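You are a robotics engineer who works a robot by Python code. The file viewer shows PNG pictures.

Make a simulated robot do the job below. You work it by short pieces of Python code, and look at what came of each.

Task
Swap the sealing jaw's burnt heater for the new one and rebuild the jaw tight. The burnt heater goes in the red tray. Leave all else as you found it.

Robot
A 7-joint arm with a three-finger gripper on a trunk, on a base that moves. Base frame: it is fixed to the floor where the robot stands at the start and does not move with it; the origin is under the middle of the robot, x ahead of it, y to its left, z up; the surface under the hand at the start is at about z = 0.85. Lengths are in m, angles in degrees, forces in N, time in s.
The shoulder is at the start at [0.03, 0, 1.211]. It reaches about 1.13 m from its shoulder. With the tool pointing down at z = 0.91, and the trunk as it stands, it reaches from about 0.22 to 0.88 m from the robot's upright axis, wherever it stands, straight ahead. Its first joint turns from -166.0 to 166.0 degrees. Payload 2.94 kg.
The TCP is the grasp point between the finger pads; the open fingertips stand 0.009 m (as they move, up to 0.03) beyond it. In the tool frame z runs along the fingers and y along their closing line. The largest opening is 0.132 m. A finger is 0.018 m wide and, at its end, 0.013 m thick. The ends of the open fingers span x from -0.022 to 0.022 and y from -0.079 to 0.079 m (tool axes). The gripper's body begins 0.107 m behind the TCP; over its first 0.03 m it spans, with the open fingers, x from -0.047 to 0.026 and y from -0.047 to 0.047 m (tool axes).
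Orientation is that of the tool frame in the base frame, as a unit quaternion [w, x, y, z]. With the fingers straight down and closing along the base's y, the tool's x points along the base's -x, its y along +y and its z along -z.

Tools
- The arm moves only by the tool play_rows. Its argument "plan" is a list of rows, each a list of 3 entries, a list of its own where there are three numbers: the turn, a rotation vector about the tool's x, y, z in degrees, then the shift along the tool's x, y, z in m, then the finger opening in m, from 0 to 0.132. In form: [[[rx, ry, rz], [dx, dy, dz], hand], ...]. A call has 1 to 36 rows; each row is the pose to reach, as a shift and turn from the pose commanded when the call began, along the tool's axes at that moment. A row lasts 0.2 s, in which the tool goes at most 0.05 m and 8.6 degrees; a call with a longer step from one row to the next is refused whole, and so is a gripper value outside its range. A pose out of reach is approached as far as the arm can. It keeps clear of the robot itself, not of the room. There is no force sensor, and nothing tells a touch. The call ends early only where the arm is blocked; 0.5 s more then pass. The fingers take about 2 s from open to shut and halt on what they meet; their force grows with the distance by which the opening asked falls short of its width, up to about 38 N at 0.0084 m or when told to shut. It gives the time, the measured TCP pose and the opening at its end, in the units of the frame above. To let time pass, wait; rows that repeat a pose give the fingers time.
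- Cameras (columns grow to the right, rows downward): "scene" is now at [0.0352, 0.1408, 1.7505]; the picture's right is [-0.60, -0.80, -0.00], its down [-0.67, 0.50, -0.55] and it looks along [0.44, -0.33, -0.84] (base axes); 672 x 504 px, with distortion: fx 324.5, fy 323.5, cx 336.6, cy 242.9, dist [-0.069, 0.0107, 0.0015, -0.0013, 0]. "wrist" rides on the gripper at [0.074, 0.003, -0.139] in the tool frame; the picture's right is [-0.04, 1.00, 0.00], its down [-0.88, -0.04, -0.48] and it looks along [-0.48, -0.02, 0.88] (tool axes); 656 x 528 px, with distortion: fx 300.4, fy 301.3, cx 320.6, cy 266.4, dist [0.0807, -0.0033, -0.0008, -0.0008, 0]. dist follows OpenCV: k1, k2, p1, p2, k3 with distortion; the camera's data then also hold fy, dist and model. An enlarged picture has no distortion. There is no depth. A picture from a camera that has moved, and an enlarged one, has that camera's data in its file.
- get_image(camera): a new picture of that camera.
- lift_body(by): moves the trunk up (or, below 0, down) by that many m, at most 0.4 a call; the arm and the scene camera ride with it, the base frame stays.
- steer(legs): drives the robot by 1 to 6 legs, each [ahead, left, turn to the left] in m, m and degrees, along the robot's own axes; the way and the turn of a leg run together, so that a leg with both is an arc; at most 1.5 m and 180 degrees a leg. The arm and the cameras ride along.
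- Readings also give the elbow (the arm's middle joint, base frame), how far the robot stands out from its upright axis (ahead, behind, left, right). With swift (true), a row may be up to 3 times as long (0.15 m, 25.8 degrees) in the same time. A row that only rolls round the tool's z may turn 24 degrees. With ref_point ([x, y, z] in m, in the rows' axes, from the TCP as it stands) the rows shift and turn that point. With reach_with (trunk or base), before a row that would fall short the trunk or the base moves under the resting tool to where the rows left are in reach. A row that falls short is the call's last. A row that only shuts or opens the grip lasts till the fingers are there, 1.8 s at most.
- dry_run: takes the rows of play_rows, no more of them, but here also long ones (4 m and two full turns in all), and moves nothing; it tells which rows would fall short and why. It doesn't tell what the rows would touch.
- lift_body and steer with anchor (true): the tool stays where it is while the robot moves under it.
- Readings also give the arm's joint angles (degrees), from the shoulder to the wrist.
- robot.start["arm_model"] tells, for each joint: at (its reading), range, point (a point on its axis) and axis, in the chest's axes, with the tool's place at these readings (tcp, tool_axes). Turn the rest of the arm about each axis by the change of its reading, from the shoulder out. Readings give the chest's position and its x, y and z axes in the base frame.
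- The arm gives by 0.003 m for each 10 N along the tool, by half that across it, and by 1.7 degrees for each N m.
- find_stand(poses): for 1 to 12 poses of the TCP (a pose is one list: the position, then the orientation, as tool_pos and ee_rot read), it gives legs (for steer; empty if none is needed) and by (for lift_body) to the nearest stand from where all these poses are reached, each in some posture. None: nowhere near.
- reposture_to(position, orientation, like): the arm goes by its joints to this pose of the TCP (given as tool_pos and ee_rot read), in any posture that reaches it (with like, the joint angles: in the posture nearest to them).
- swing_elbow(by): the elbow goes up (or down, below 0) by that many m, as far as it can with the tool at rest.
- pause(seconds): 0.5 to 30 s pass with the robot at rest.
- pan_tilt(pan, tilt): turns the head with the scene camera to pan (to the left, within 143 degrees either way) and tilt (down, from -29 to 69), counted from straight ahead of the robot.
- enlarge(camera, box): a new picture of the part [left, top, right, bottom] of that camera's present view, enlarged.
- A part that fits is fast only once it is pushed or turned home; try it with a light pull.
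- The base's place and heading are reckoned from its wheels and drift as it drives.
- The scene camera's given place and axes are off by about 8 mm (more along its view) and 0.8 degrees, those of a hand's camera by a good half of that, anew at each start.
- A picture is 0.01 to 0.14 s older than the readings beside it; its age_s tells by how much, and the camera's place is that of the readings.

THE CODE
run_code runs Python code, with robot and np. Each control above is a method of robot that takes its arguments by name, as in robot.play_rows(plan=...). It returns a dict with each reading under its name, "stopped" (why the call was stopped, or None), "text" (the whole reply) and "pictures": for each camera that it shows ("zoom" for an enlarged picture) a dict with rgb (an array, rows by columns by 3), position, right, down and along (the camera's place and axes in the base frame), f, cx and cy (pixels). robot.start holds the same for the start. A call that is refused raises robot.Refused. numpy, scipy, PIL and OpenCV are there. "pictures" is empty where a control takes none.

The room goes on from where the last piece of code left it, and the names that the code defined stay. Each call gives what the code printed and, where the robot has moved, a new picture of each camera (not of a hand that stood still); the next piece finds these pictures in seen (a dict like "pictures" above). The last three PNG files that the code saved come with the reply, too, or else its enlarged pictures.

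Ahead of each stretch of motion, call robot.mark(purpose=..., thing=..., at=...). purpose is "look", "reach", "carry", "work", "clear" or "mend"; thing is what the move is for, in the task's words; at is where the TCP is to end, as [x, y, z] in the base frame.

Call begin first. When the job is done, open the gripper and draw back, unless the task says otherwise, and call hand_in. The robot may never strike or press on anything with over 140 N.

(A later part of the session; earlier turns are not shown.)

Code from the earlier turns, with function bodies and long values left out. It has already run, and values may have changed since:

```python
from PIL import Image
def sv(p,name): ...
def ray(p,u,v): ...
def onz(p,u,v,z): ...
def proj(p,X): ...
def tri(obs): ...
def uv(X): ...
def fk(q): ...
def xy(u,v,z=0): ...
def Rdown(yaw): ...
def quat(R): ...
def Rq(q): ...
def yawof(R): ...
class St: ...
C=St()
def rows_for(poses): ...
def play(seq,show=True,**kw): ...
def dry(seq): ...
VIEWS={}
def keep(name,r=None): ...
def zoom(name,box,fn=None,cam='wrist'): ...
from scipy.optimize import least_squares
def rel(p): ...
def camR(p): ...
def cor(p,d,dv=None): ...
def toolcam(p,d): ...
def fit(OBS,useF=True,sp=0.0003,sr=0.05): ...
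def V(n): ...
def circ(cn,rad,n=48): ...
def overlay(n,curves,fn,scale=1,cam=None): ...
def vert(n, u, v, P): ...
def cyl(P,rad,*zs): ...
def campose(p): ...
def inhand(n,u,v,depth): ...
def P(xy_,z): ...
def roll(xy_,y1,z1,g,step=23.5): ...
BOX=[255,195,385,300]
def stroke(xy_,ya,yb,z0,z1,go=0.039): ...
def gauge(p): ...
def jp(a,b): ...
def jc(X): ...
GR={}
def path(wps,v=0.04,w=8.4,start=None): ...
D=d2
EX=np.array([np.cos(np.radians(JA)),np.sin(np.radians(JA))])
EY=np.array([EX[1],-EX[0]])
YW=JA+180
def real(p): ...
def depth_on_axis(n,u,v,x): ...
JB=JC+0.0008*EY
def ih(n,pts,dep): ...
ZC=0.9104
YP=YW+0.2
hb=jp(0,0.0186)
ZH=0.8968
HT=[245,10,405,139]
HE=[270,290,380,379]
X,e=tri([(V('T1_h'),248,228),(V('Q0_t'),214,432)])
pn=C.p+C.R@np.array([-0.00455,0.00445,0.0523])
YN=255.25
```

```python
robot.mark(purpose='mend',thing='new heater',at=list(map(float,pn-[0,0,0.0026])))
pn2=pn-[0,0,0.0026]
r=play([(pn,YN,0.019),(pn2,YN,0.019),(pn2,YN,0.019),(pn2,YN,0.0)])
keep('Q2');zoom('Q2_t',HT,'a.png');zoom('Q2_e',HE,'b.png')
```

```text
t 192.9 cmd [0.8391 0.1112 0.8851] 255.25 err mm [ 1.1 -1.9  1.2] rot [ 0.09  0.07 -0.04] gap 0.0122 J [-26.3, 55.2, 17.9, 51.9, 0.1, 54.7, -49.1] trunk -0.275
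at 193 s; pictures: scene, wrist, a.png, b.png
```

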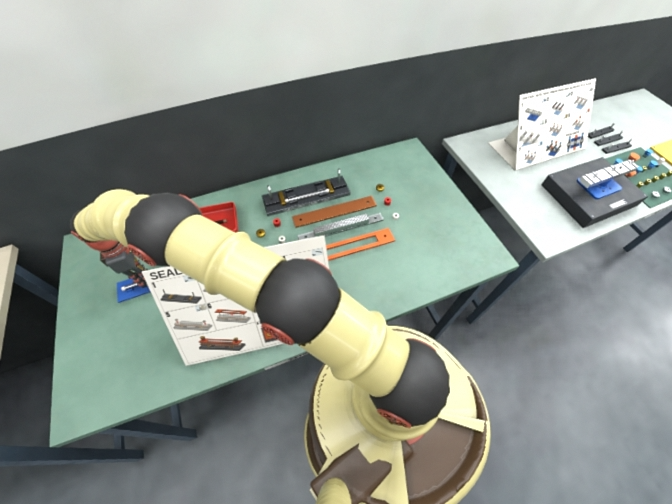

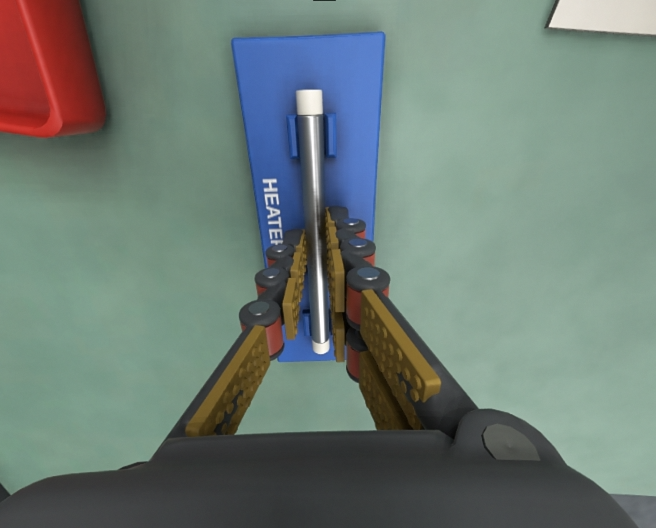

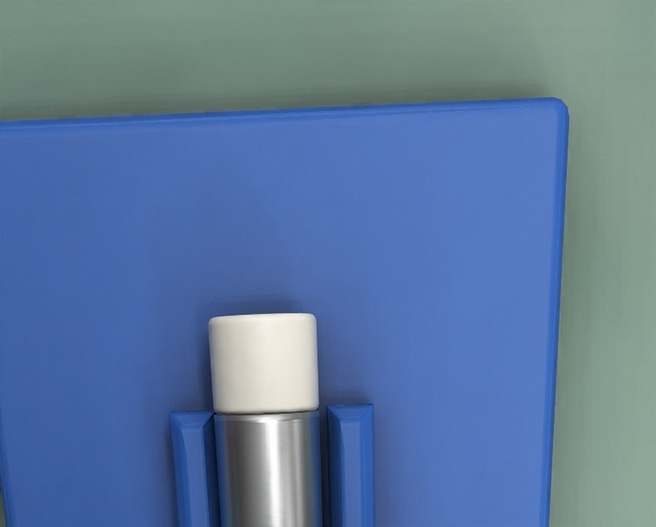

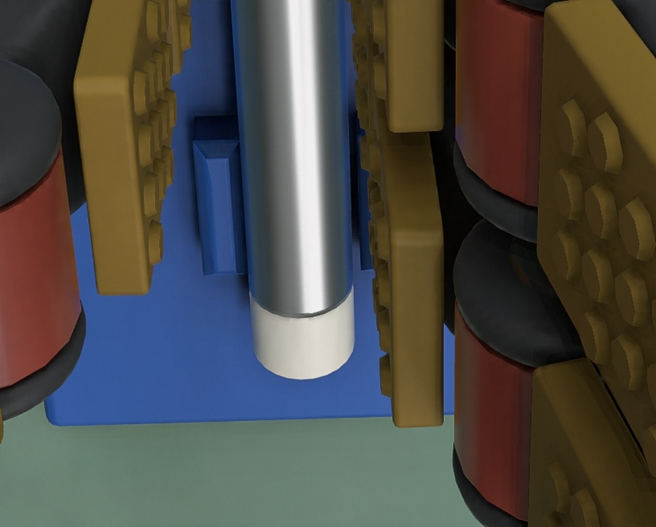

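```python
hb2=hb-0.0007*EX
robot.mark(purpose='carry',thing='new heater',at=list(map(float,P(hb2,ZH))))
r=play(path([(P(pn2,0.905),YN,0,0.012),(P(jp(0.50,-0.155),0.975),YN,0),(P(jp(0.25,-0.04),1.005),253,0),(P(jp(0.06,0.016),1.003),YP,0),(P(jp(0.003,0.0186),0.98),YP,0,0.03),(P(hb2,0.94),YP,0,0.025),(P(hb2,ZH+0.016),YP,0,0.012)]))
keep('U0');zoom('U0_t',HT,'a.png');zoom('U0_e',HE,'b.png');sv(VIEWS['M2_e'],'c.png')
```

```text
t 198.6 cmd [ 0.8541 -0.4806  0.9128] 251.88 err mm [ 1.6 -0.6 -0. ] rot [0.14 0.39 0.14] gap 0.0122 J [19.1, 48.9, 20.3, 57.2, -0.1, 53.6, -91.2] trunk -0.275
at 199 s; pictures: scene, wrist, a.png, b.png, c.png
```

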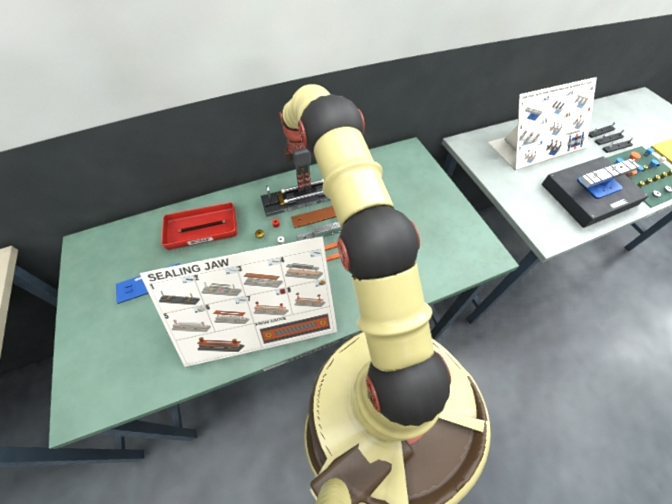

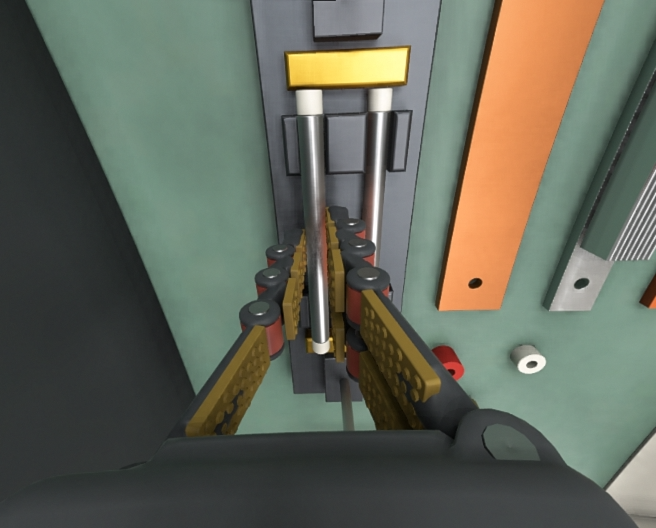

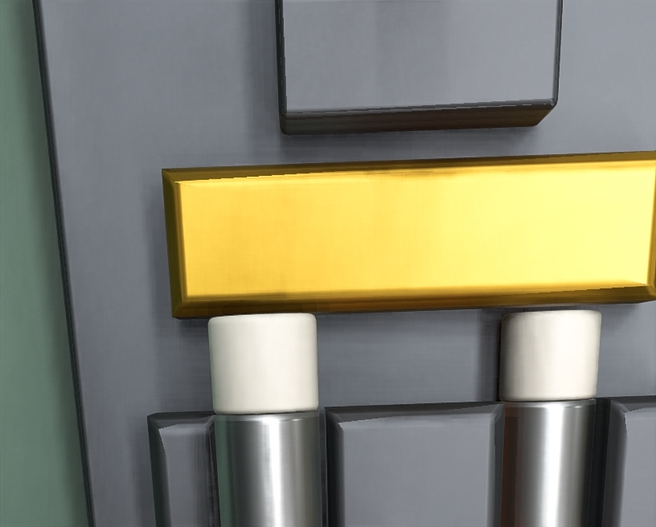

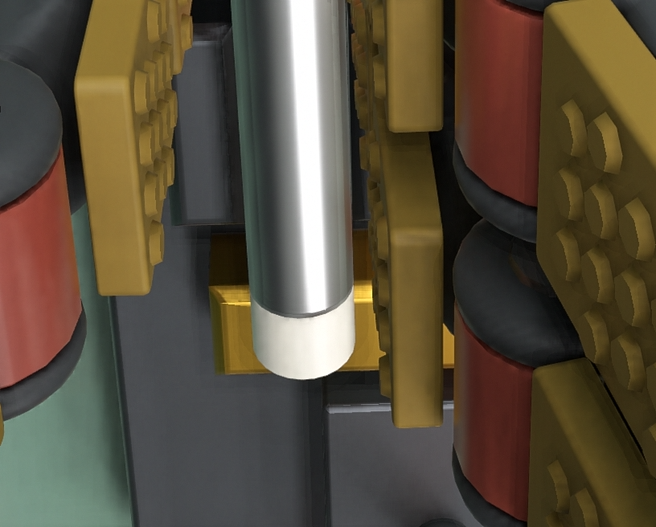

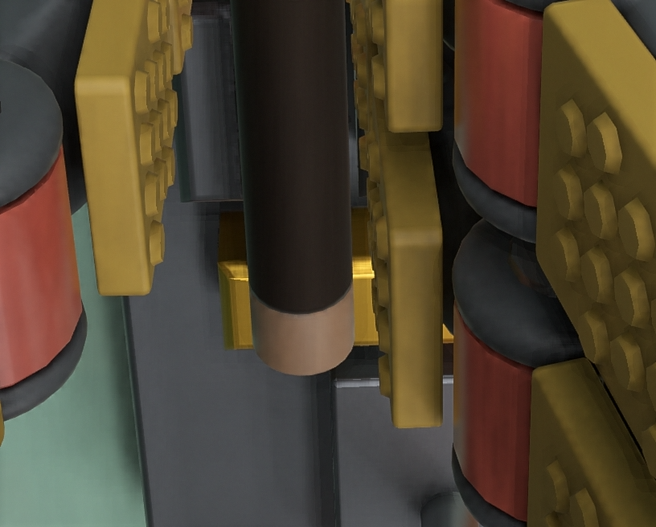

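```python
for n,dep,a,b in [('M1',0.0213,[(136,138),(150,305)],[(205,375),(211,466)]),('M2',0.0413,[(164,170),(176,316)],[(219,263),(224,349)]),('U0',0.0373,[(162,169),(173,318)],[(209,286),(216,374)])]:
    print(n,ih(n+'_t',a,dep).ravel(),ih(n+'_e',b,dep).ravel())
```

```text
M1 [ 94.9 -12.5  21.3  79.6 -12.5  21.3] [-82.5 -12.5  21.3 -97.7 -12.7  21.3]
M2 [ 94.2 -11.6  41.3  79.  -11.6  41.3] [-82.5 -11.7  41.3 -97.3 -11.9  41.3]
U0 [ 93.9 -11.5  37.3  78.7 -11.6  37.3] [-82.8 -12.8  37.3 -97.9 -12.8  37.3]
at 199 s; pictures: none, as the robot has not moved
```

```python
hb3=hb2-0.0003*EY
r=play(path([(P(hb3,ZH+0.011),251.5,0,0.005),(P(hb3,ZH-0.001),251.5,0,0.005)]))
keep('U1');zoom('U1_t',HT,'a.png');zoom('U1_e',HE,'b.png')
```

```text
t 199.9 cmd [ 0.8538 -0.4805  0.8958] 251.5 err mm [ 1.5 -0.6  0.8] rot [-0.07  0.09  0.11] gap 0.0122 J [19.0, 49.8, 20.9, 57.1, -0.1, 51.8, -90.7] trunk -0.275
at 200 s; pictures: scene, wrist, a.png, b.png
```

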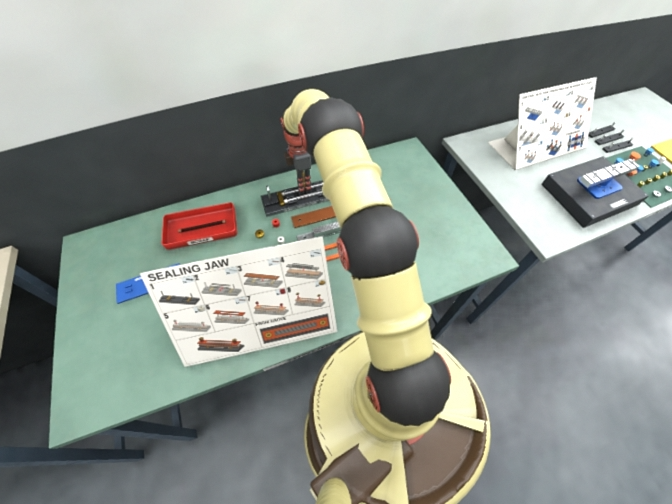

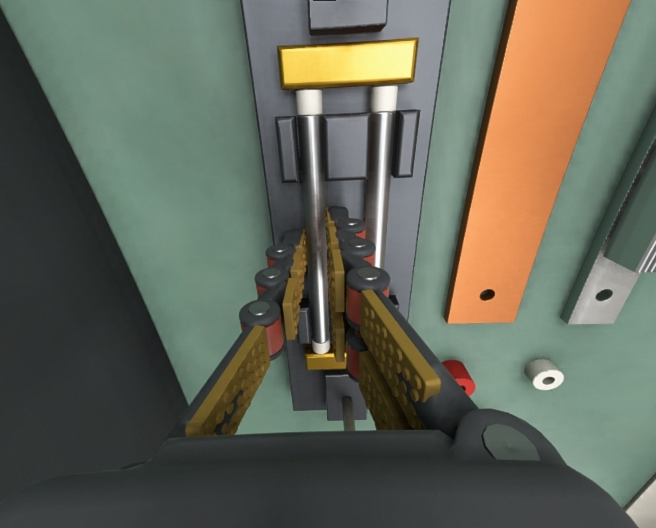

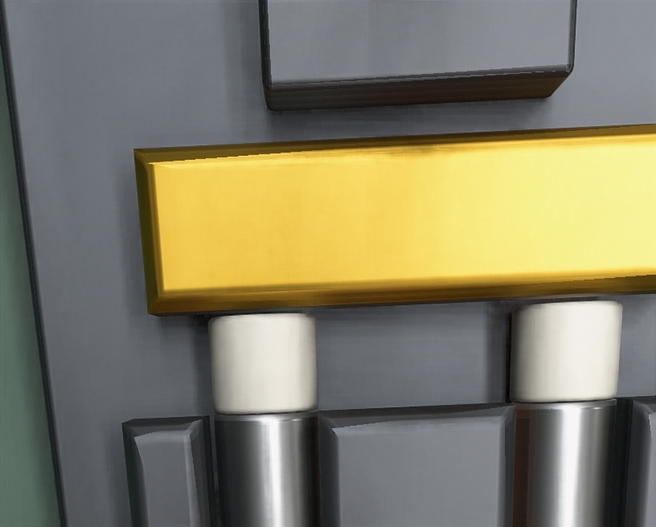

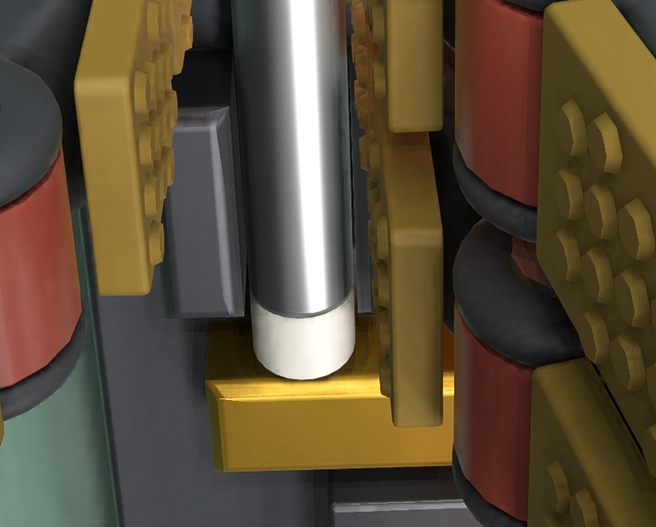

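```python
robot.mark(purpose='clear',thing='new heater',at=list(map(float,P(hb3,0.93))))
play([(P(hb3,ZH),251.5,0.022)]*2,show=False)
zoom('U2_t',HT,'a.png');zoom('U2_e',HE)
t=GR['cu']['p']
robot.mark(purpose='reach',thing='copper plate',at=list(map(float,t)))
r=play(path([(P(hb3,0.925),251.5,0.024,0.02),(P(jp(-0.04,-0.05),0.945),YP,0.05,0.03),(P(t,0.925),YP,0.061,0.03),(t,YP,0.060,0.015)]))
PE=[270,340,380,430];PT_=[225,0,385,128]
keep('K5');zoom('K5_e',PE,'b.png');zoom('K5_t',PT_);zoom('K5_j',[30,200,230,360],'c.png')
```

```text
t 203.5 cmd [ 0.7181 -0.5138  0.8787] 251.88 err mm [ 0.9 -1.4  1.5] rot [0.12 0.23 0.14] gap 0.06 J [25.9, 34.7, 31.0, 75.9, 0.3, 38.4, -98.1] trunk -0.275
at 203 s; pictures: scene, wrist, a.png, b.png, c.png
```

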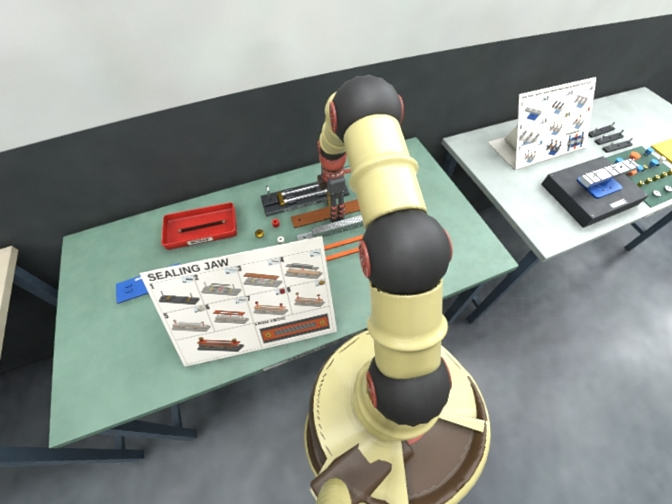

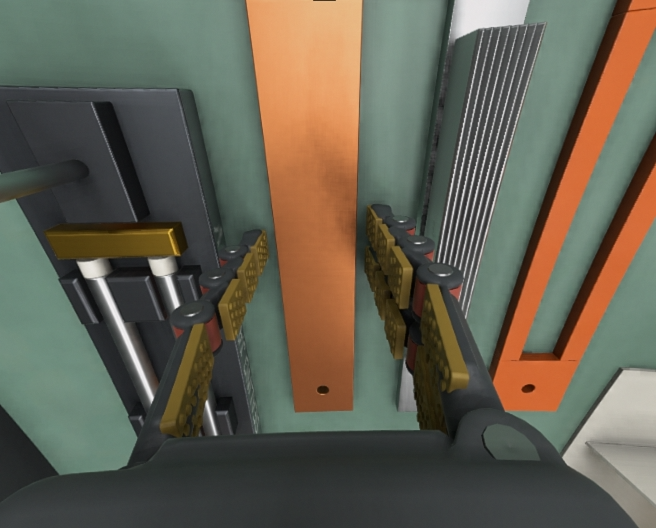

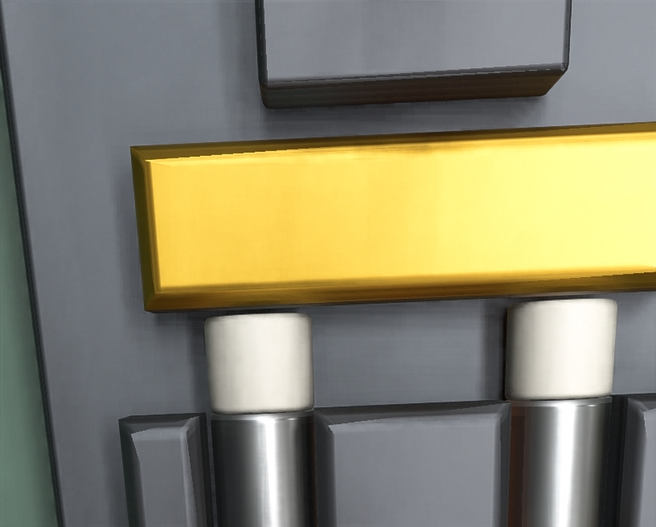

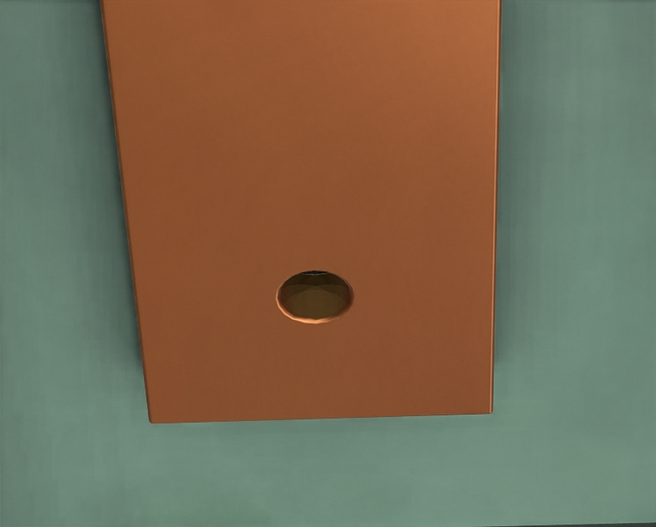

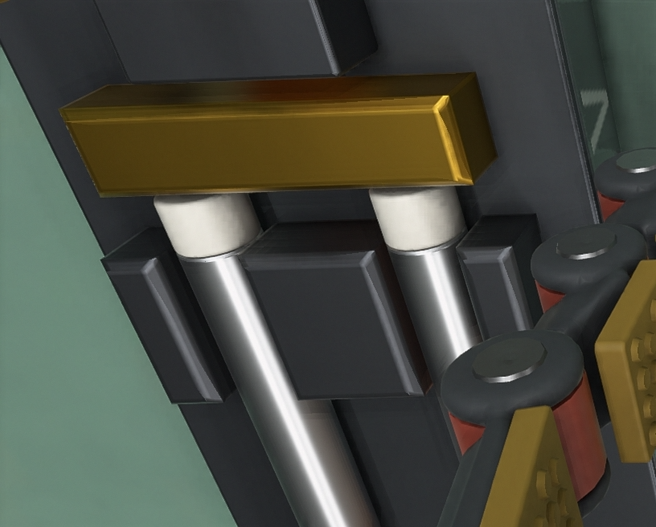

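```python
from scipy.ndimage import gaussian_filter1d
def edge(n,u,v,half=8,vertical=True,band=6,fn=None):
    im=VIEWS[n]['rgb'].astype(float)
    u=int(round(u));v=int(round(v))
    pr=im[max(v-band,0):v+band+1,u-half-3:u+half+4].mean(0) if vertical else im[v-half-3:v+half+4,u-band:u+band+1].mean(1)
    if fn is not None: pr=fn(pr)[:,None]
    g=np.linalg.norm(gaussian_filter1d(pr,1.0,axis=0,order=1),axis=1)
    k=3+np.argmax(g[3:-3]);o=0.5*(g[k-1]-g[k+1])/(g[k-1]-2*g[k]+g[k+1])
    return (u-half-3+k+o,v) if vertical else (u,v-half-3+k+o)
red=lambda pr:(pr[:,0]-pr[:,2])/(pr.sum(1)+20)
for n,l,r_ in [('K2_t',(112,150),(559,150)),('K3_t',(112,150),(559,150)),('K4_t',(118,150),(562,150)),('K5_t',(108,150),(556,150))]:
    a=edge(n,*l,12,fn=red);b=edge(n,*r_,12,fn=red);print(n,a,b,b[0]-a[0],ih(n,[a,b],0.0233)[:,1])
```

```text
K2_t (np.float64(110.20246976245676), 150) (np.float64(557.3144851437705), 150) 447.11201538131377 [-23.9  23.6]
K3_t (np.float64(110.12163231643036), 150) (np.float64(557.4216549293441), 150) 447.3000226129137 [-24.   23.6]
K4_t (np.float64(118.1535270949966), 150) (np.float64(561.0958325075002), 150) 442.9423054125036 [-23.1  24. ]
K5_t (np.float64(109.68834311063782), 150) (np.float64(555.9186187018173), 150) 446.2302755911795 [-24.   23.4]
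at 203 s; pictures: none, as the robot has not moved
```

```python
r=play([(t,YP,0.0)])
zoom('K6_e',PE);zoom('K6_t',PT_)
def endrow(n,u,v): return edge(n,u,v,8,False,15,fn=red)
for n,v in [('K2',429),('K6',418)]:
    a=edge(n+'_t',110,150,12,fn=red);b=edge(n+'_t',557,150,12,fn=red);dep=162.0*447.2/(b[0]-a[0])-162+23.3
    e=endrow(n+'_e',320,v);print(n,dep,e,ih(n+'_e',[e],dep/1e3))
    if n=='K2': x0=inhand(n+'_e',*e,dep/1e3)[0]
    else: dx=inhand(n+'_e',*e,dep/1e3)[0]-x0
print(dx)
JK=JB+dx*EX
robot.mark(purpose='carry',thing='copper plate',at=list(map(float,P(JK,ZC))))
r=play(path([(P(t,0.90),YP,0,0.012),(P(jp(-0.065,-0.088),0.975),YP,0,0.03),(P(jp(-0.03,-0.04),1.0),YP,0,0.03),(P(JK,1.0),YP,0,0.025),(P(JK,0.987),YP,0,0.01)]))
keep('K7');zoom('K7_e',[270,290,380,430],'a.png');zoom('K7_t',PT_,'b.png');zoom('K7_c',[270,290,380,379],'c.png');zoom('K7_e',PE)
```

```text
t 205.2 cmd [ 0.7181 -0.5138  0.8787] 251.88 err mm [ 1.1 -1.4  1.9] rot [ 0.09  0.07 -0.02] gap 0.0476 J [25.9, 35.7, 29.1, 77.4, 0.3, 37.6, -98.1] trunk -0.275
K2 23.33187905432381 (320, np.float64(430.0086579933406)) [[-149.7   -0.9   23.3]]
K6 24.10983460994338 (320, np.float64(414.82651184291393)) [[-147.5   -0.9   24.1]]
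0.0021397863615021107
t 208.0 cmd [ 0.8381 -0.4723  0.987 ] 251.88 err mm [ 1.7 -1.5 -1.2] rot [ 0.35  0.11 -0.02] gap 0.0476 J [19.0, 41.3, 19.0, 63.5, 0.3, 55.9, -91.2] trunk -0.275
at 208 s; pictures: scene, wrist, a.png, b.png, c.png
```

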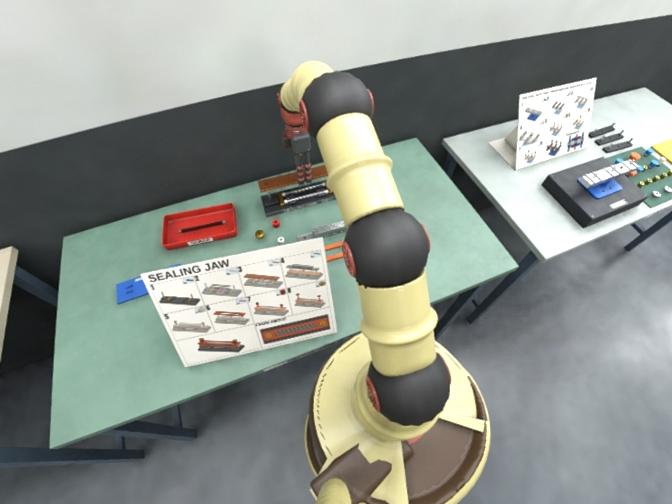

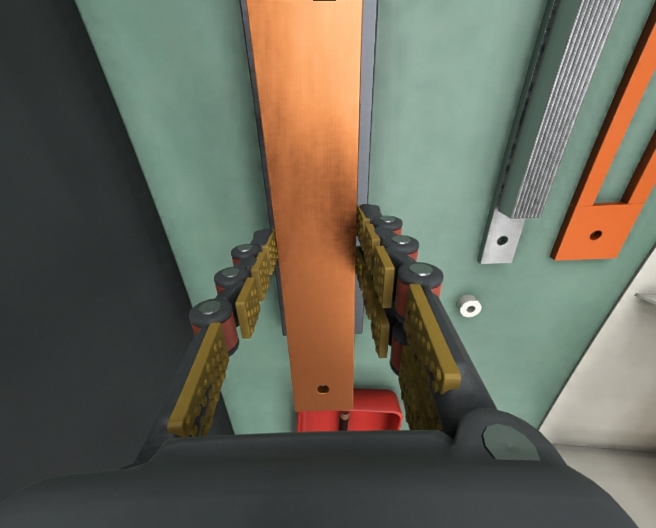

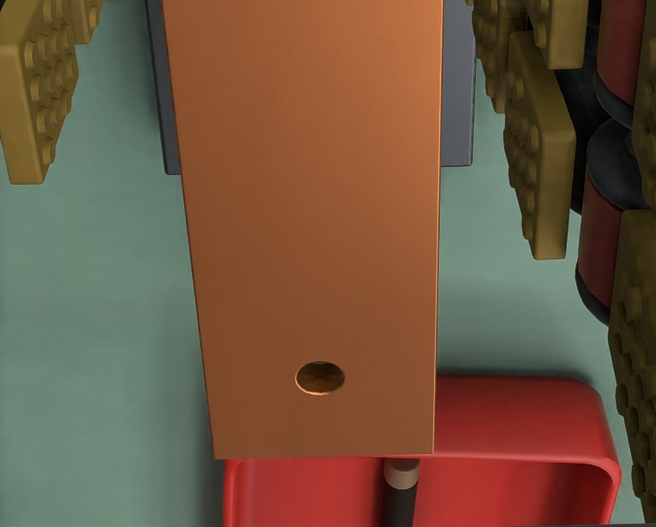

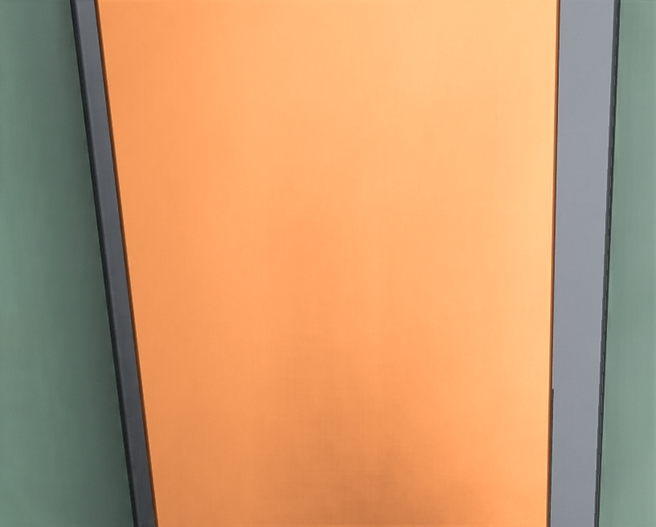

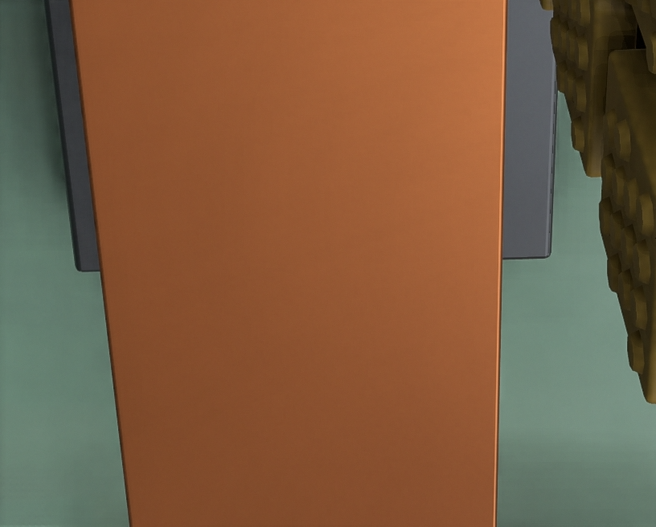

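```python
lum=lambda pr:np.log(pr.mean(1)+10)
grn=lambda pr:(pr[:,1]-0.5*(pr[:,0]+pr[:,2]))/(pr.sum(1)+20)*6+np.log(pr[:,1]+10)*0.5
def levelR(p):
    Rt=real(p)[1];return Rdown(yawof(Rt)).T@Rt   # tool -> level frame
def rectfit(obs,hw,hl,x0,level=True):
    # obs: (view,u,v,kind) kind -1,+1 = long edges, 0 = far end
    def res(x):
        o=[]
        for n,u,v,k in obs:
            a,d=ray(toolcam(VIEWS[n],D),u,v)
            if level: L=levelR(VIEWS[n]);a=L@a;d=L@d
            X=(a+d*(x[2]/1e3-a[2])/d[2])*1e3-[x[0],x[1],0];th=np.radians(x[3])
            lx=X[0]*np.cos(th)+X[1]*np.sin(th);ly=-X[0]*np.sin(th)+X[1]*np.cos(th)
            o.append(ly-k*hw if k else lx+hl)
        return o
    s_=least_squares(res,x0);return s_.x,np.round(s_.fun,2)
def E(n,u,v,k,fn,half=7,band=5):
    q=edge(n,u,v,half,k!=0,band,fn);return (n,q[0],q[1],k)
b1=[E('K1_e',23,300,-1,grn),E('K1_e',621,280,1,grn),E('K1_e',6,150,-1,grn,3) if 0 else E('K1_e',16,220,-1,grn),E('K1_e',626,200,1,grn),E('K1_e',80,330,0,grn),E('K1_e',560,317,0,grn),E('K1_t',32,480,-1,grn,12)]
print(b1);print('base ref',rectfit(b1,44.2,153.8,[0,0,44,0]))
def plate(pre,l,r_,le,re,ve,hw,fn=red,dep=23):
    ob=[E(pre+'_t',l[0],30,-1,fn,10),E(pre+'_t',r_[0],30,1,fn,10),E(pre+'_t',l[1],400,-1,fn,10),E(pre+'_t',r_[1],400,1,fn,10),E(pre+'_e',le,ve-30,-1,fn,10),E(pre+'_e',re,ve-40,1,fn,10),E(pre+'_e',le+60,ve,0,fn,12),E(pre+'_e',re-60,ve-6,0,fn,12)]
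    return rectfit(ob,hw,149.5,[0,0,dep,0])
print('plate ref',plate('K1',(99,139),(561,553),147,495,432,23.75))
print('plate now',plate('K7',(99,139),(561,553),147,495,417,23.75))
b7=[E('K7_t',73,30,-1,grn),E('K7_t',619,30,1,grn),E('K7_t',124,450,-1,grn),E('K7_t',604,450,1,grn),E('K7_c',73,240,-1,grn),E('K7_c',552,230,1,grn),E('K7_c',89,271,0,grn),E('K7_c',525,259,0,grn)]
print('base now',rectfit(b7,44.2,153.8,[0,0,120,0]))
```

```text
[('K1_e', np.float64(20.6706613545093), 300, -1), ('K1_e', np.float64(621.1621868705307), 280, 1), ('K1_e', np.float64(8.058829870136133), 220, -1), ('K1_e', np.float64(626.8219437380392), 200, 1), ('K1_e', 80, np.float64(330.3040716214674), 0), ('K1_e', 560, np.float64(317.5347374989173), 0), ('K1_t', np.float64(22.49533260175433), 480, -1)]
base ref (array([ 1.0128, -0.106 , 43.3926,  0.1417]), array([-0.  , -0.01,  0.01,  0.01,  0.01, -0.01, -0.  ]))
plate ref (array([ 0.4653, -0.2634, 23.0312,  0.1184]), array([ 0.01, -0.  , -0.01,  0.  ,  0.  , -0.  ,  0.01, -0.01]))
plate now (array([-0.2665, -0.2651, 24.2787,  0.1462]), array([-0.  , -0.07, -0.01,  0.01,  0.03,  0.05,  0.6 , -0.6 ]))
base now (array([  2.2818,  -0.2794, 118.8148,   0.2217]), array([ 0.  , -0.03,  0.03, -0.01, -0.03,  0.04,  0.02, -0.02]))
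at 208 s; pictures: none, as the robot has not moved
```

```python
pl=plate('K6',(99,139),(561,553),147,495,417,23.75);print(pl)
for n in ['K6_e','K7_e']: print(edge(n,315,262,10,False,4,lum),edge(n,315,318,8,False,4,lum),edge(n,278,292,8,True,3,lum))
Image.fromarray(np.hstack([VIEWS[n]['rgb'][230:450,130:520] for n in ['K6_e','K7_e']])).save('a.png')
```

```text
(array([ 1.4258, -0.3059, 24.1824,  0.11  ]), array([ 0.  ,  0.01, -0.  , -0.01,  0.  , -0.  , -0.03,  0.03]))
(315, np.float64(267.06323140908665)) (315, np.float64(315.8214082635182)) (np.float64(278.93195557235913), 292)
(315, np.float64(270.991159976429)) (315, np.float64(315.03869288269476)) (np.float64(279.0859661268524), 292)
at 208 s; pictures: a.png
```

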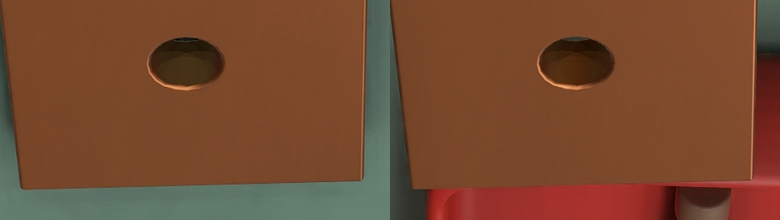

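```python
r=play(path([(P(JK,0.971),YP,0,0.006)]))
zoom('K8_e',PE,'a.png');zoom('K8_t',PT_,'b.png')
```

```text
t 209.0 cmd [ 0.8381 -0.4723  0.971 ] 251.88 err mm [ 1.  -0.3 -0.7] rot [ 0.35  0.11 -0.02] gap 0.0476 J [18.9, 42.3, 19.4, 63.2, 0.3, 54.9, -91.1] trunk -0.275
at 209 s; pictures: scene, wrist, a.png, b.png
```

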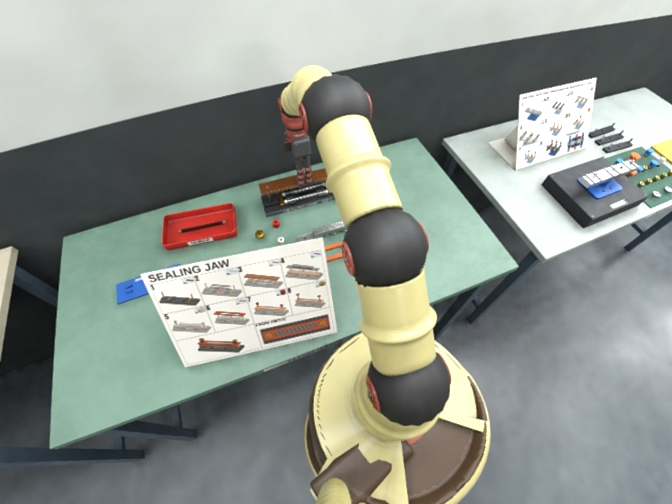

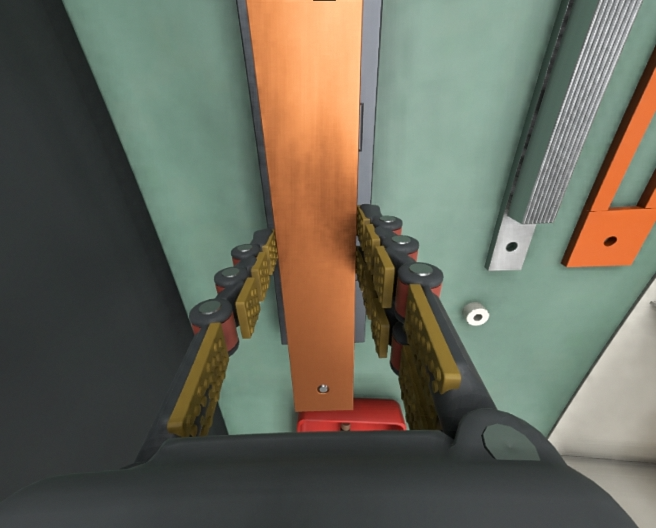

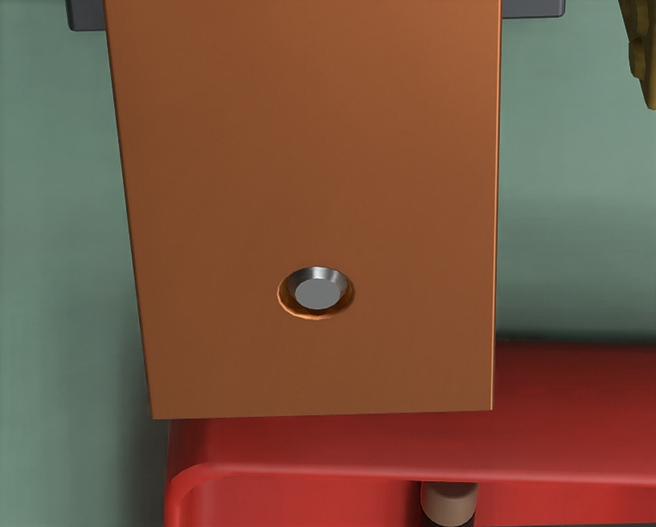

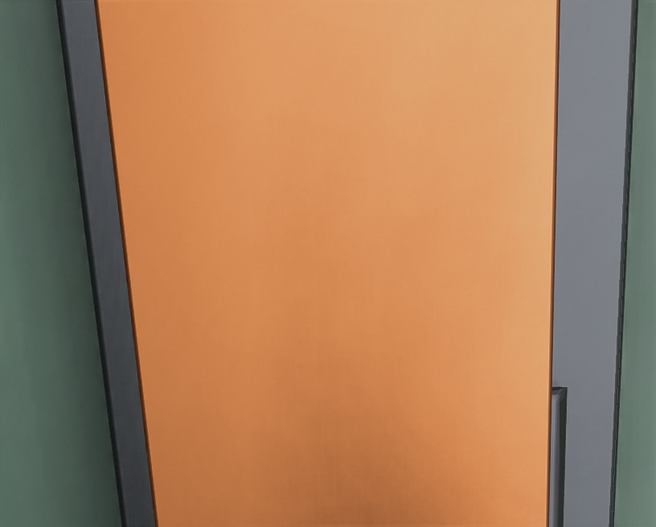

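```python
r=play(path([(P(JK,0.922),YP,0,0.014),(P(JK,0.9108),YP,0,0.006)]))
zoom('K9_e',PE,'a.png');zoom('K9_t',PT_)
pl=plate('K9',(99,139),(561,553),147,495,417,23.75);print(pl)
b9=[E('K9_e',21,280,-1,grn,14),E('K9_e',621,260,1,grn,14),E('K9_e',80,320,0,grn,14),E('K9_e',560,307,0,grn,14),E('K9_t',25,480,-1,grn,14)]
bs=rectfit(b9,44.2,153.8,[0,0,44,0]);print(bs,bs[0]-pl[0])
```

```text
t 210.8 cmd [ 0.8381 -0.4723  0.9108] 251.88 err mm [ 1.1 -1.5 -0.3] rot [ 0.25  0.04 -0.02] gap 0.0469 J [19.0, 46.3, 21.1, 62.0, 0.4, 50.3, -91.2] trunk -0.275
(array([ 0.438 , -0.2236, 23.8751,  0.0959]), array([-0.88,  0.9 ,  0.1 ,  0.07,  0.92, -1.12, -1.28,  1.28]))
(array([ 2.0856,  0.1259, 44.6754,  0.2036]), array([ 0.01, -0.  ,  0.02, -0.02, -0.01])) [ 1.6476  0.3495 20.8003  0.1076]
at 211 s; pictures: scene, wrist, a.png
```

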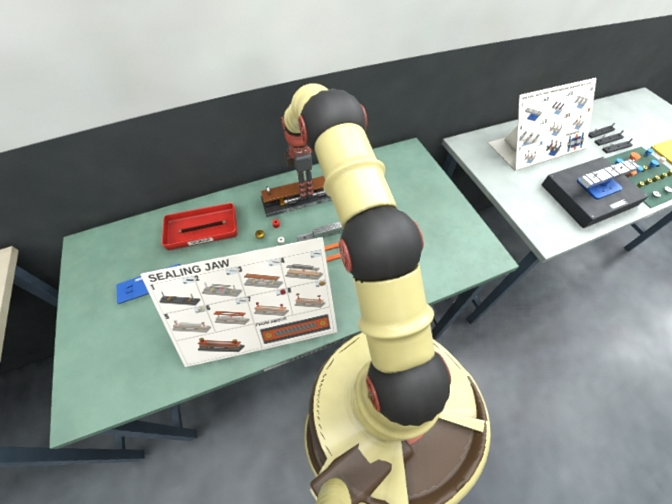

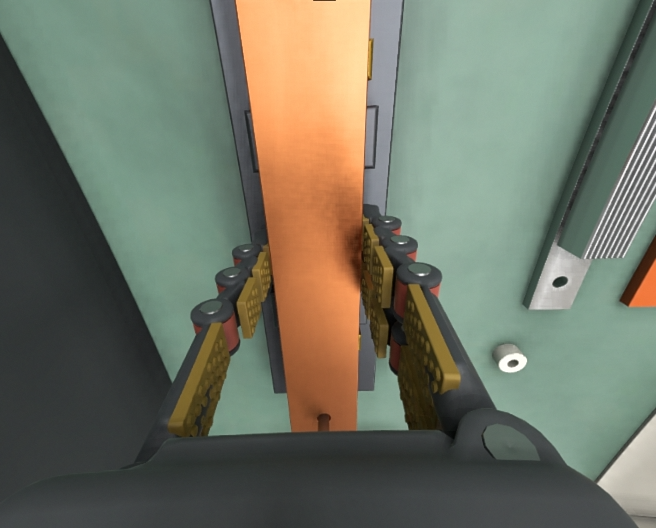

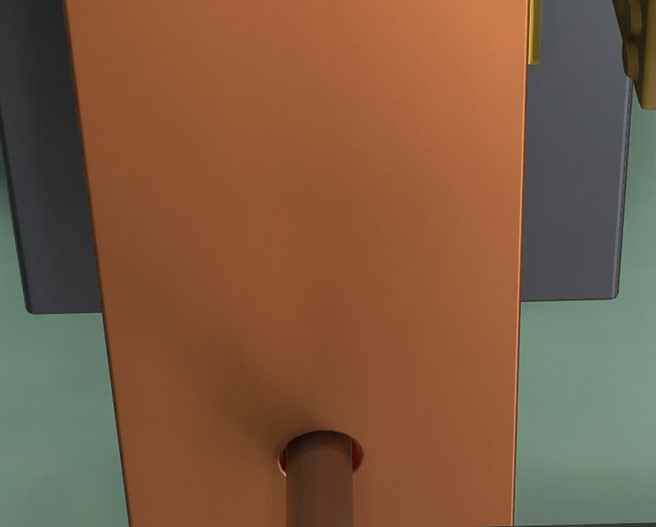

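```python
keep('K9');sv(VIEWS['K9_t'],'a.png')
zoom('K9_z',[230,170,410,315],'b.png');zoom('S_j4',[250,155,350,230],'c.png',cam='scene')
def widthdepth(n,row,l,r_,W=47.5,fn=red):
    a=edge(n,l,row,14,True,4,fn);b=edge(n,r_,row,14,True,4,fn)
    f=lambda dep:np.diff(ih(n,[a,b],dep)[:,1])[0]
    w0=np.diff([inhand(n,*q,0.0)[1] for q in (a,b)])[0]*1e3;w1=np.diff([inhand(n,*q,0.03)[1] for q in (a,b)])[0]*1e3
    dep=(W-w0)/(w1-w0)*30
    return np.round(ih(n,[a,b],dep/1e3).mean(0),1)
print(widthdepth('K9_e',100,76,527),widthdepth('K9_e',480,123,515),widthdepth('K9_t',40,52,597),widthdepth('K9_t',480,102,588))
print('ref',widthdepth('K1_e',100,112,500),widthdepth('K1_e',400,147,495),widthdepth('K1_t',40,99,561),widthdepth('K1_t',480,148,551))
print(C.last['text'])
```

```text
[-65.4  -0.4   0.4] [-127.5   -0.4    0.3] [100.4   0.1   1.2] [64.7 -0.1  1.1]
ref [-87.4  -0.6  22.7] [-142.9   -0.6   22.9] [104.6  -0.1  23.1] [63.4 -0.1 21.4]
clock: 210.8
tool_pos: [0.8392, -0.4738, 0.9105]
ee_rot: [0.001, -0.587, 0.81, 0.002]
finger_gap: 0.0469
joint angles: [19.0, 46.3, 21.1, 62.0, 0.4, 50.3, -91.2]
elbow: [0.5058, -0.3591, 1.4181]
joints allow a turn about the tool's z of: [260.0, -80.0]
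trunk travel left (down, up): [-0.275, 0.265]
robot x, y, heading: [0.1113, -0.2332, 0.3]
stands out: [0.789, 0.29, 0.27, 0.332]
chest position: [0.1184, -0.2357, 1.2128]
chest axes: [[1.0, -0.0017, -0.0068], [0.0017, 1.0, 0.0012], [0.0068, -0.0012, 1.0]]
head pan, tilt: [-36.9, 56.5]
at 211 s; pictures: a.png, b.png, c.png
```

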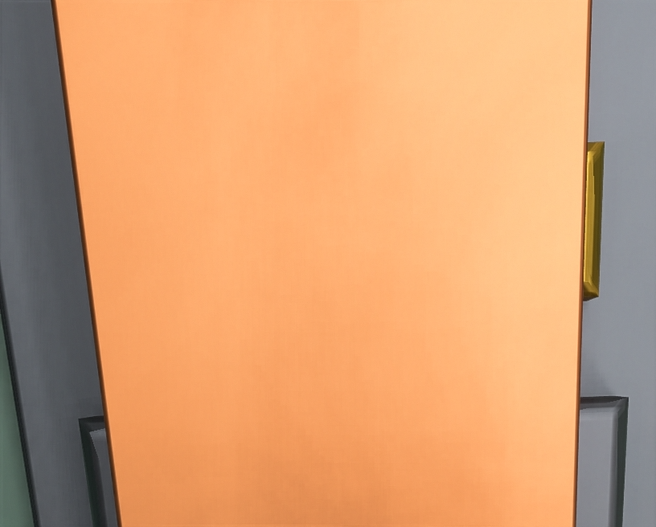

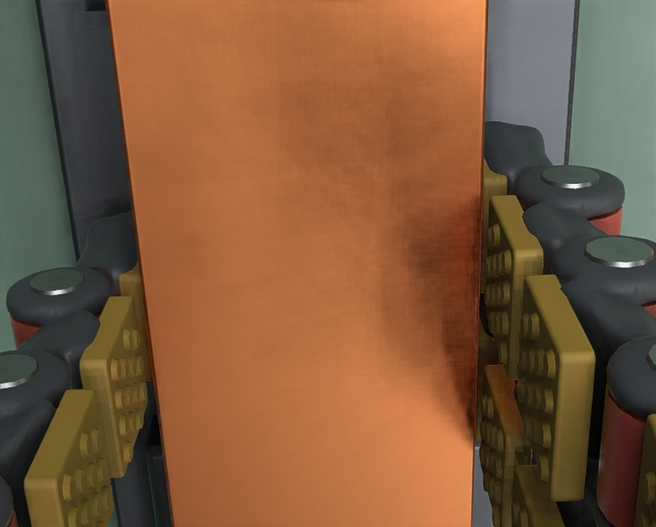

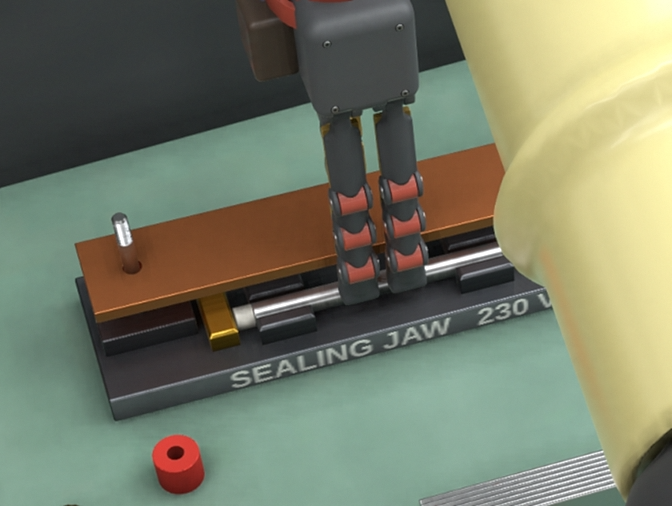

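```python
print('hole now',ih('K9_e',[(321,457)],0.00035),'ref',ih('K1_e',[(316.5,308)],0.023),'K6',ih('K6_e',[(315.5,293)],0.0242))
robot.mark(purpose='mend',thing='copper plate',at=list(map(float,P(JK,0.905))))
r=play(path([(P(JK,0.905),YP,0,0.003)]))
zoom('Ka_e',PE,'a.png');zoom('Ka_t',PT_)
print(widthdepth('Ka_e',100,76,527),widthdepth('Ka_e',480,123,515),widthdepth('Ka_t',40,52,597),widthdepth('Ka_t',480,102,588))
```

```text
hole now [[-123.3   -0.1    0.3]] ref [[-124.7   -0.6   23. ]] K6 [[-123.3   -0.6   24.2]]
t 211.7 cmd [ 0.8381 -0.4723  0.905 ] 251.88 err mm [ 1.3 -2.8 -0.3] rot [ 0.28  0.2  -0.11] gap 0.0469 J [19.0, 46.8, 21.2, 61.8, 0.3, 50.0, -91.2] trunk -0.275
[-65.4  -0.4   0.5] [-127.5   -0.4    0.3] [100.4   0.1   1.2] [64.7 -0.1  1.1]
at 212 s; pictures: scene, wrist, a.png
```

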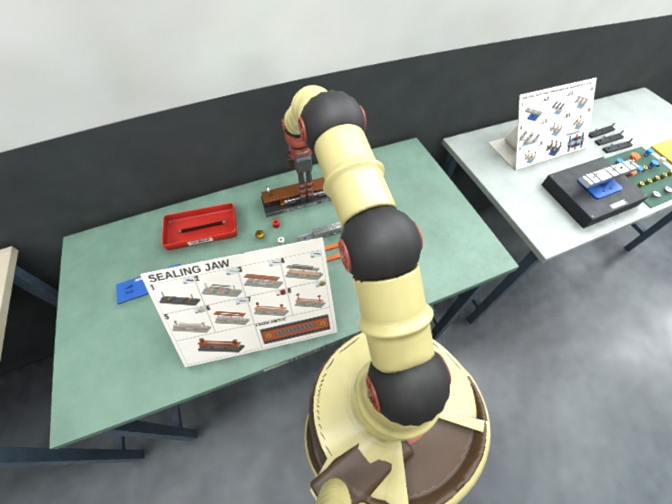

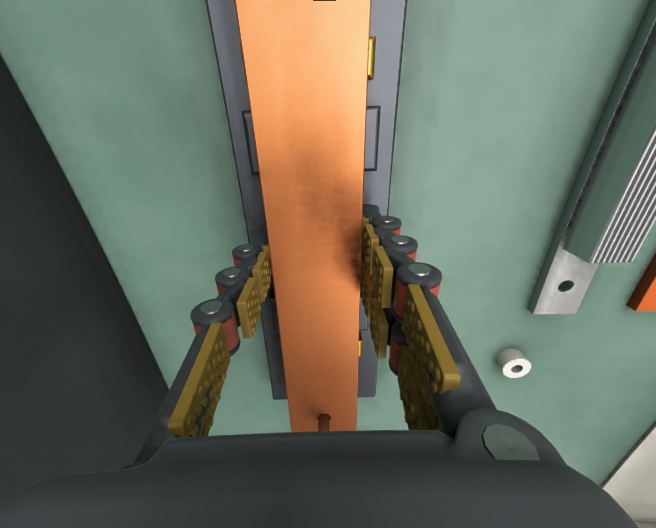

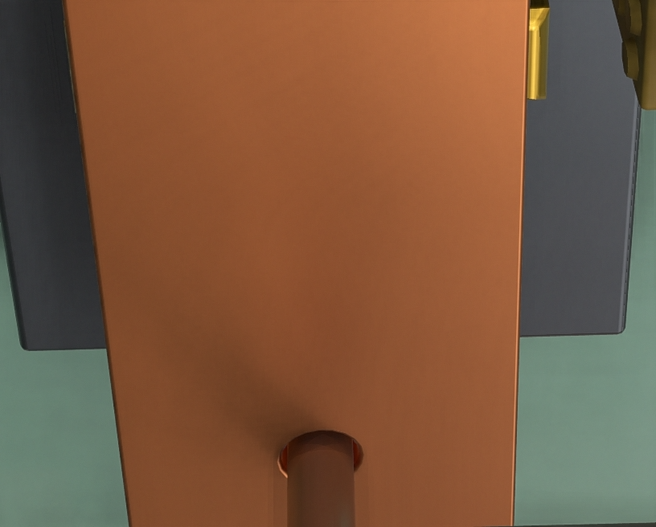

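```python
r=play([(P(JK,0.905),YP,0.0473)]*4)
keep('Kb');zoom('Kb_e',PE,'a.png');zoom('Kb_t',PT_)
```

```text
t 213.1 cmd [ 0.8381 -0.4723  0.905 ] 251.88 err mm [ 1.4 -2.6  0.2] rot [ 0.35  0.11 -0.11] gap 0.0477 J [19.0, 47.2, 21.0, 61.3, 0.5, 50.3, -91.2] trunk -0.275
at 213 s; pictures: scene, wrist, a.png
```

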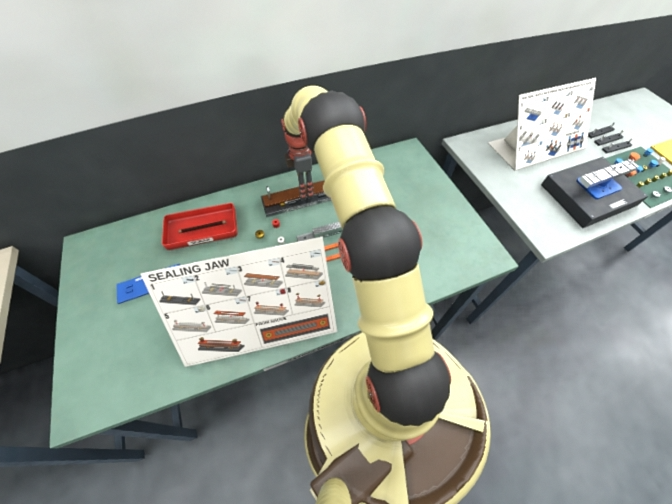

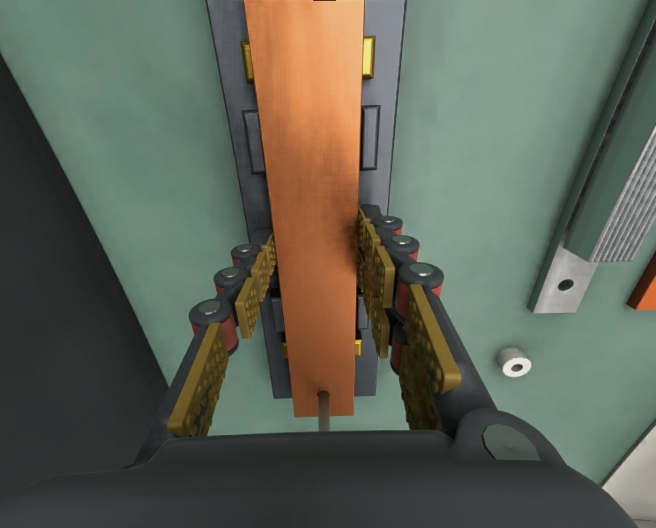

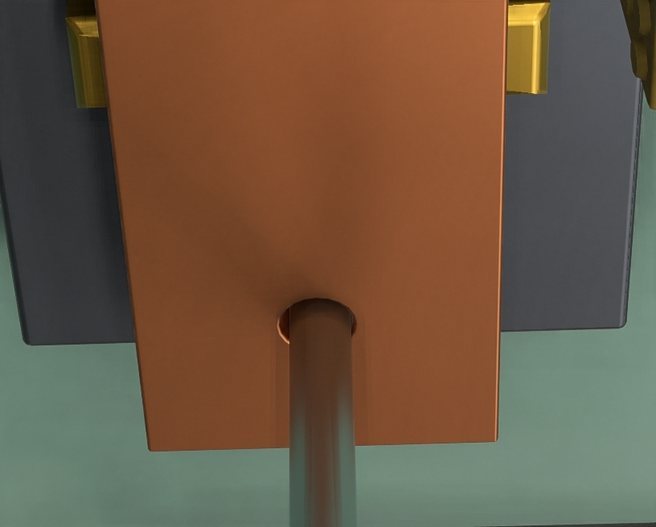

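```python
pl=plate('Kb',(90,130),(568,560),146,498,450,23.75);print(pl)
bb=[E('Kb_e',18,300,-1,grn,10),E('Kb_e',629,290,1,grn,10),E('Kb_e',80,344,0,grn),E('Kb_e',560,329,0,grn),E('Kb_e',634,200,1,grn,8),E('Kb_t',14,500,-1,grn,10)]
bs=rectfit(bb,44.2,153.8,[0,0,44,0]);print(bs,bs[0]-pl[0])
if abs((bs[0]-pl[0])[2]-20.4)<1.0:
    robot.mark(purpose='clear',thing='copper plate',at=list(map(float,P(JK,0.94))))
    play([(P(JK,0.905),YP,0.060)],show=False)
    t=GR['bar']['p']
    robot.mark(purpose='reach',thing='sealing bar',at=list(map(float,t)))
    r=play(path([(P(JK,0.935),YP,0.060,0.02),(P(jp(-0.045,-0.10),0.958),YW,0.05,0.035),(P(t,0.94),YW,0.042,0.03),(t,YW,0.04,0.015)]))
    keep('H5');zoom('H5_e',PE,'a.png');zoom('H5_t',PT_,'b.png')
```

```text
(array([ 1.7705, -0.1457, 18.7138,  0.1069]), array([-0.  , -0.02, -0.01,  0.03,  0.01, -0.02, -0.01,  0.01]))
(array([ 2.3094,  0.2491, 39.1366,  0.1007]), array([-0.01, -0.01, -0.03,  0.03,  0.01,  0.01])) [ 0.5389  0.3948 20.4228 -0.0062]
t 217.3 cmd [ 0.6469 -0.4902  0.8895] 251.68 err mm [-0.7 -1.6  1.2] rot [0.28 0.2  0.09] gap 0.0401 J [27.0, 25.6, 34.3, 88.4, 0.4, 31.8, -99.2] trunk -0.275
at 217 s; pictures: scene, wrist, a.png, b.png
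```

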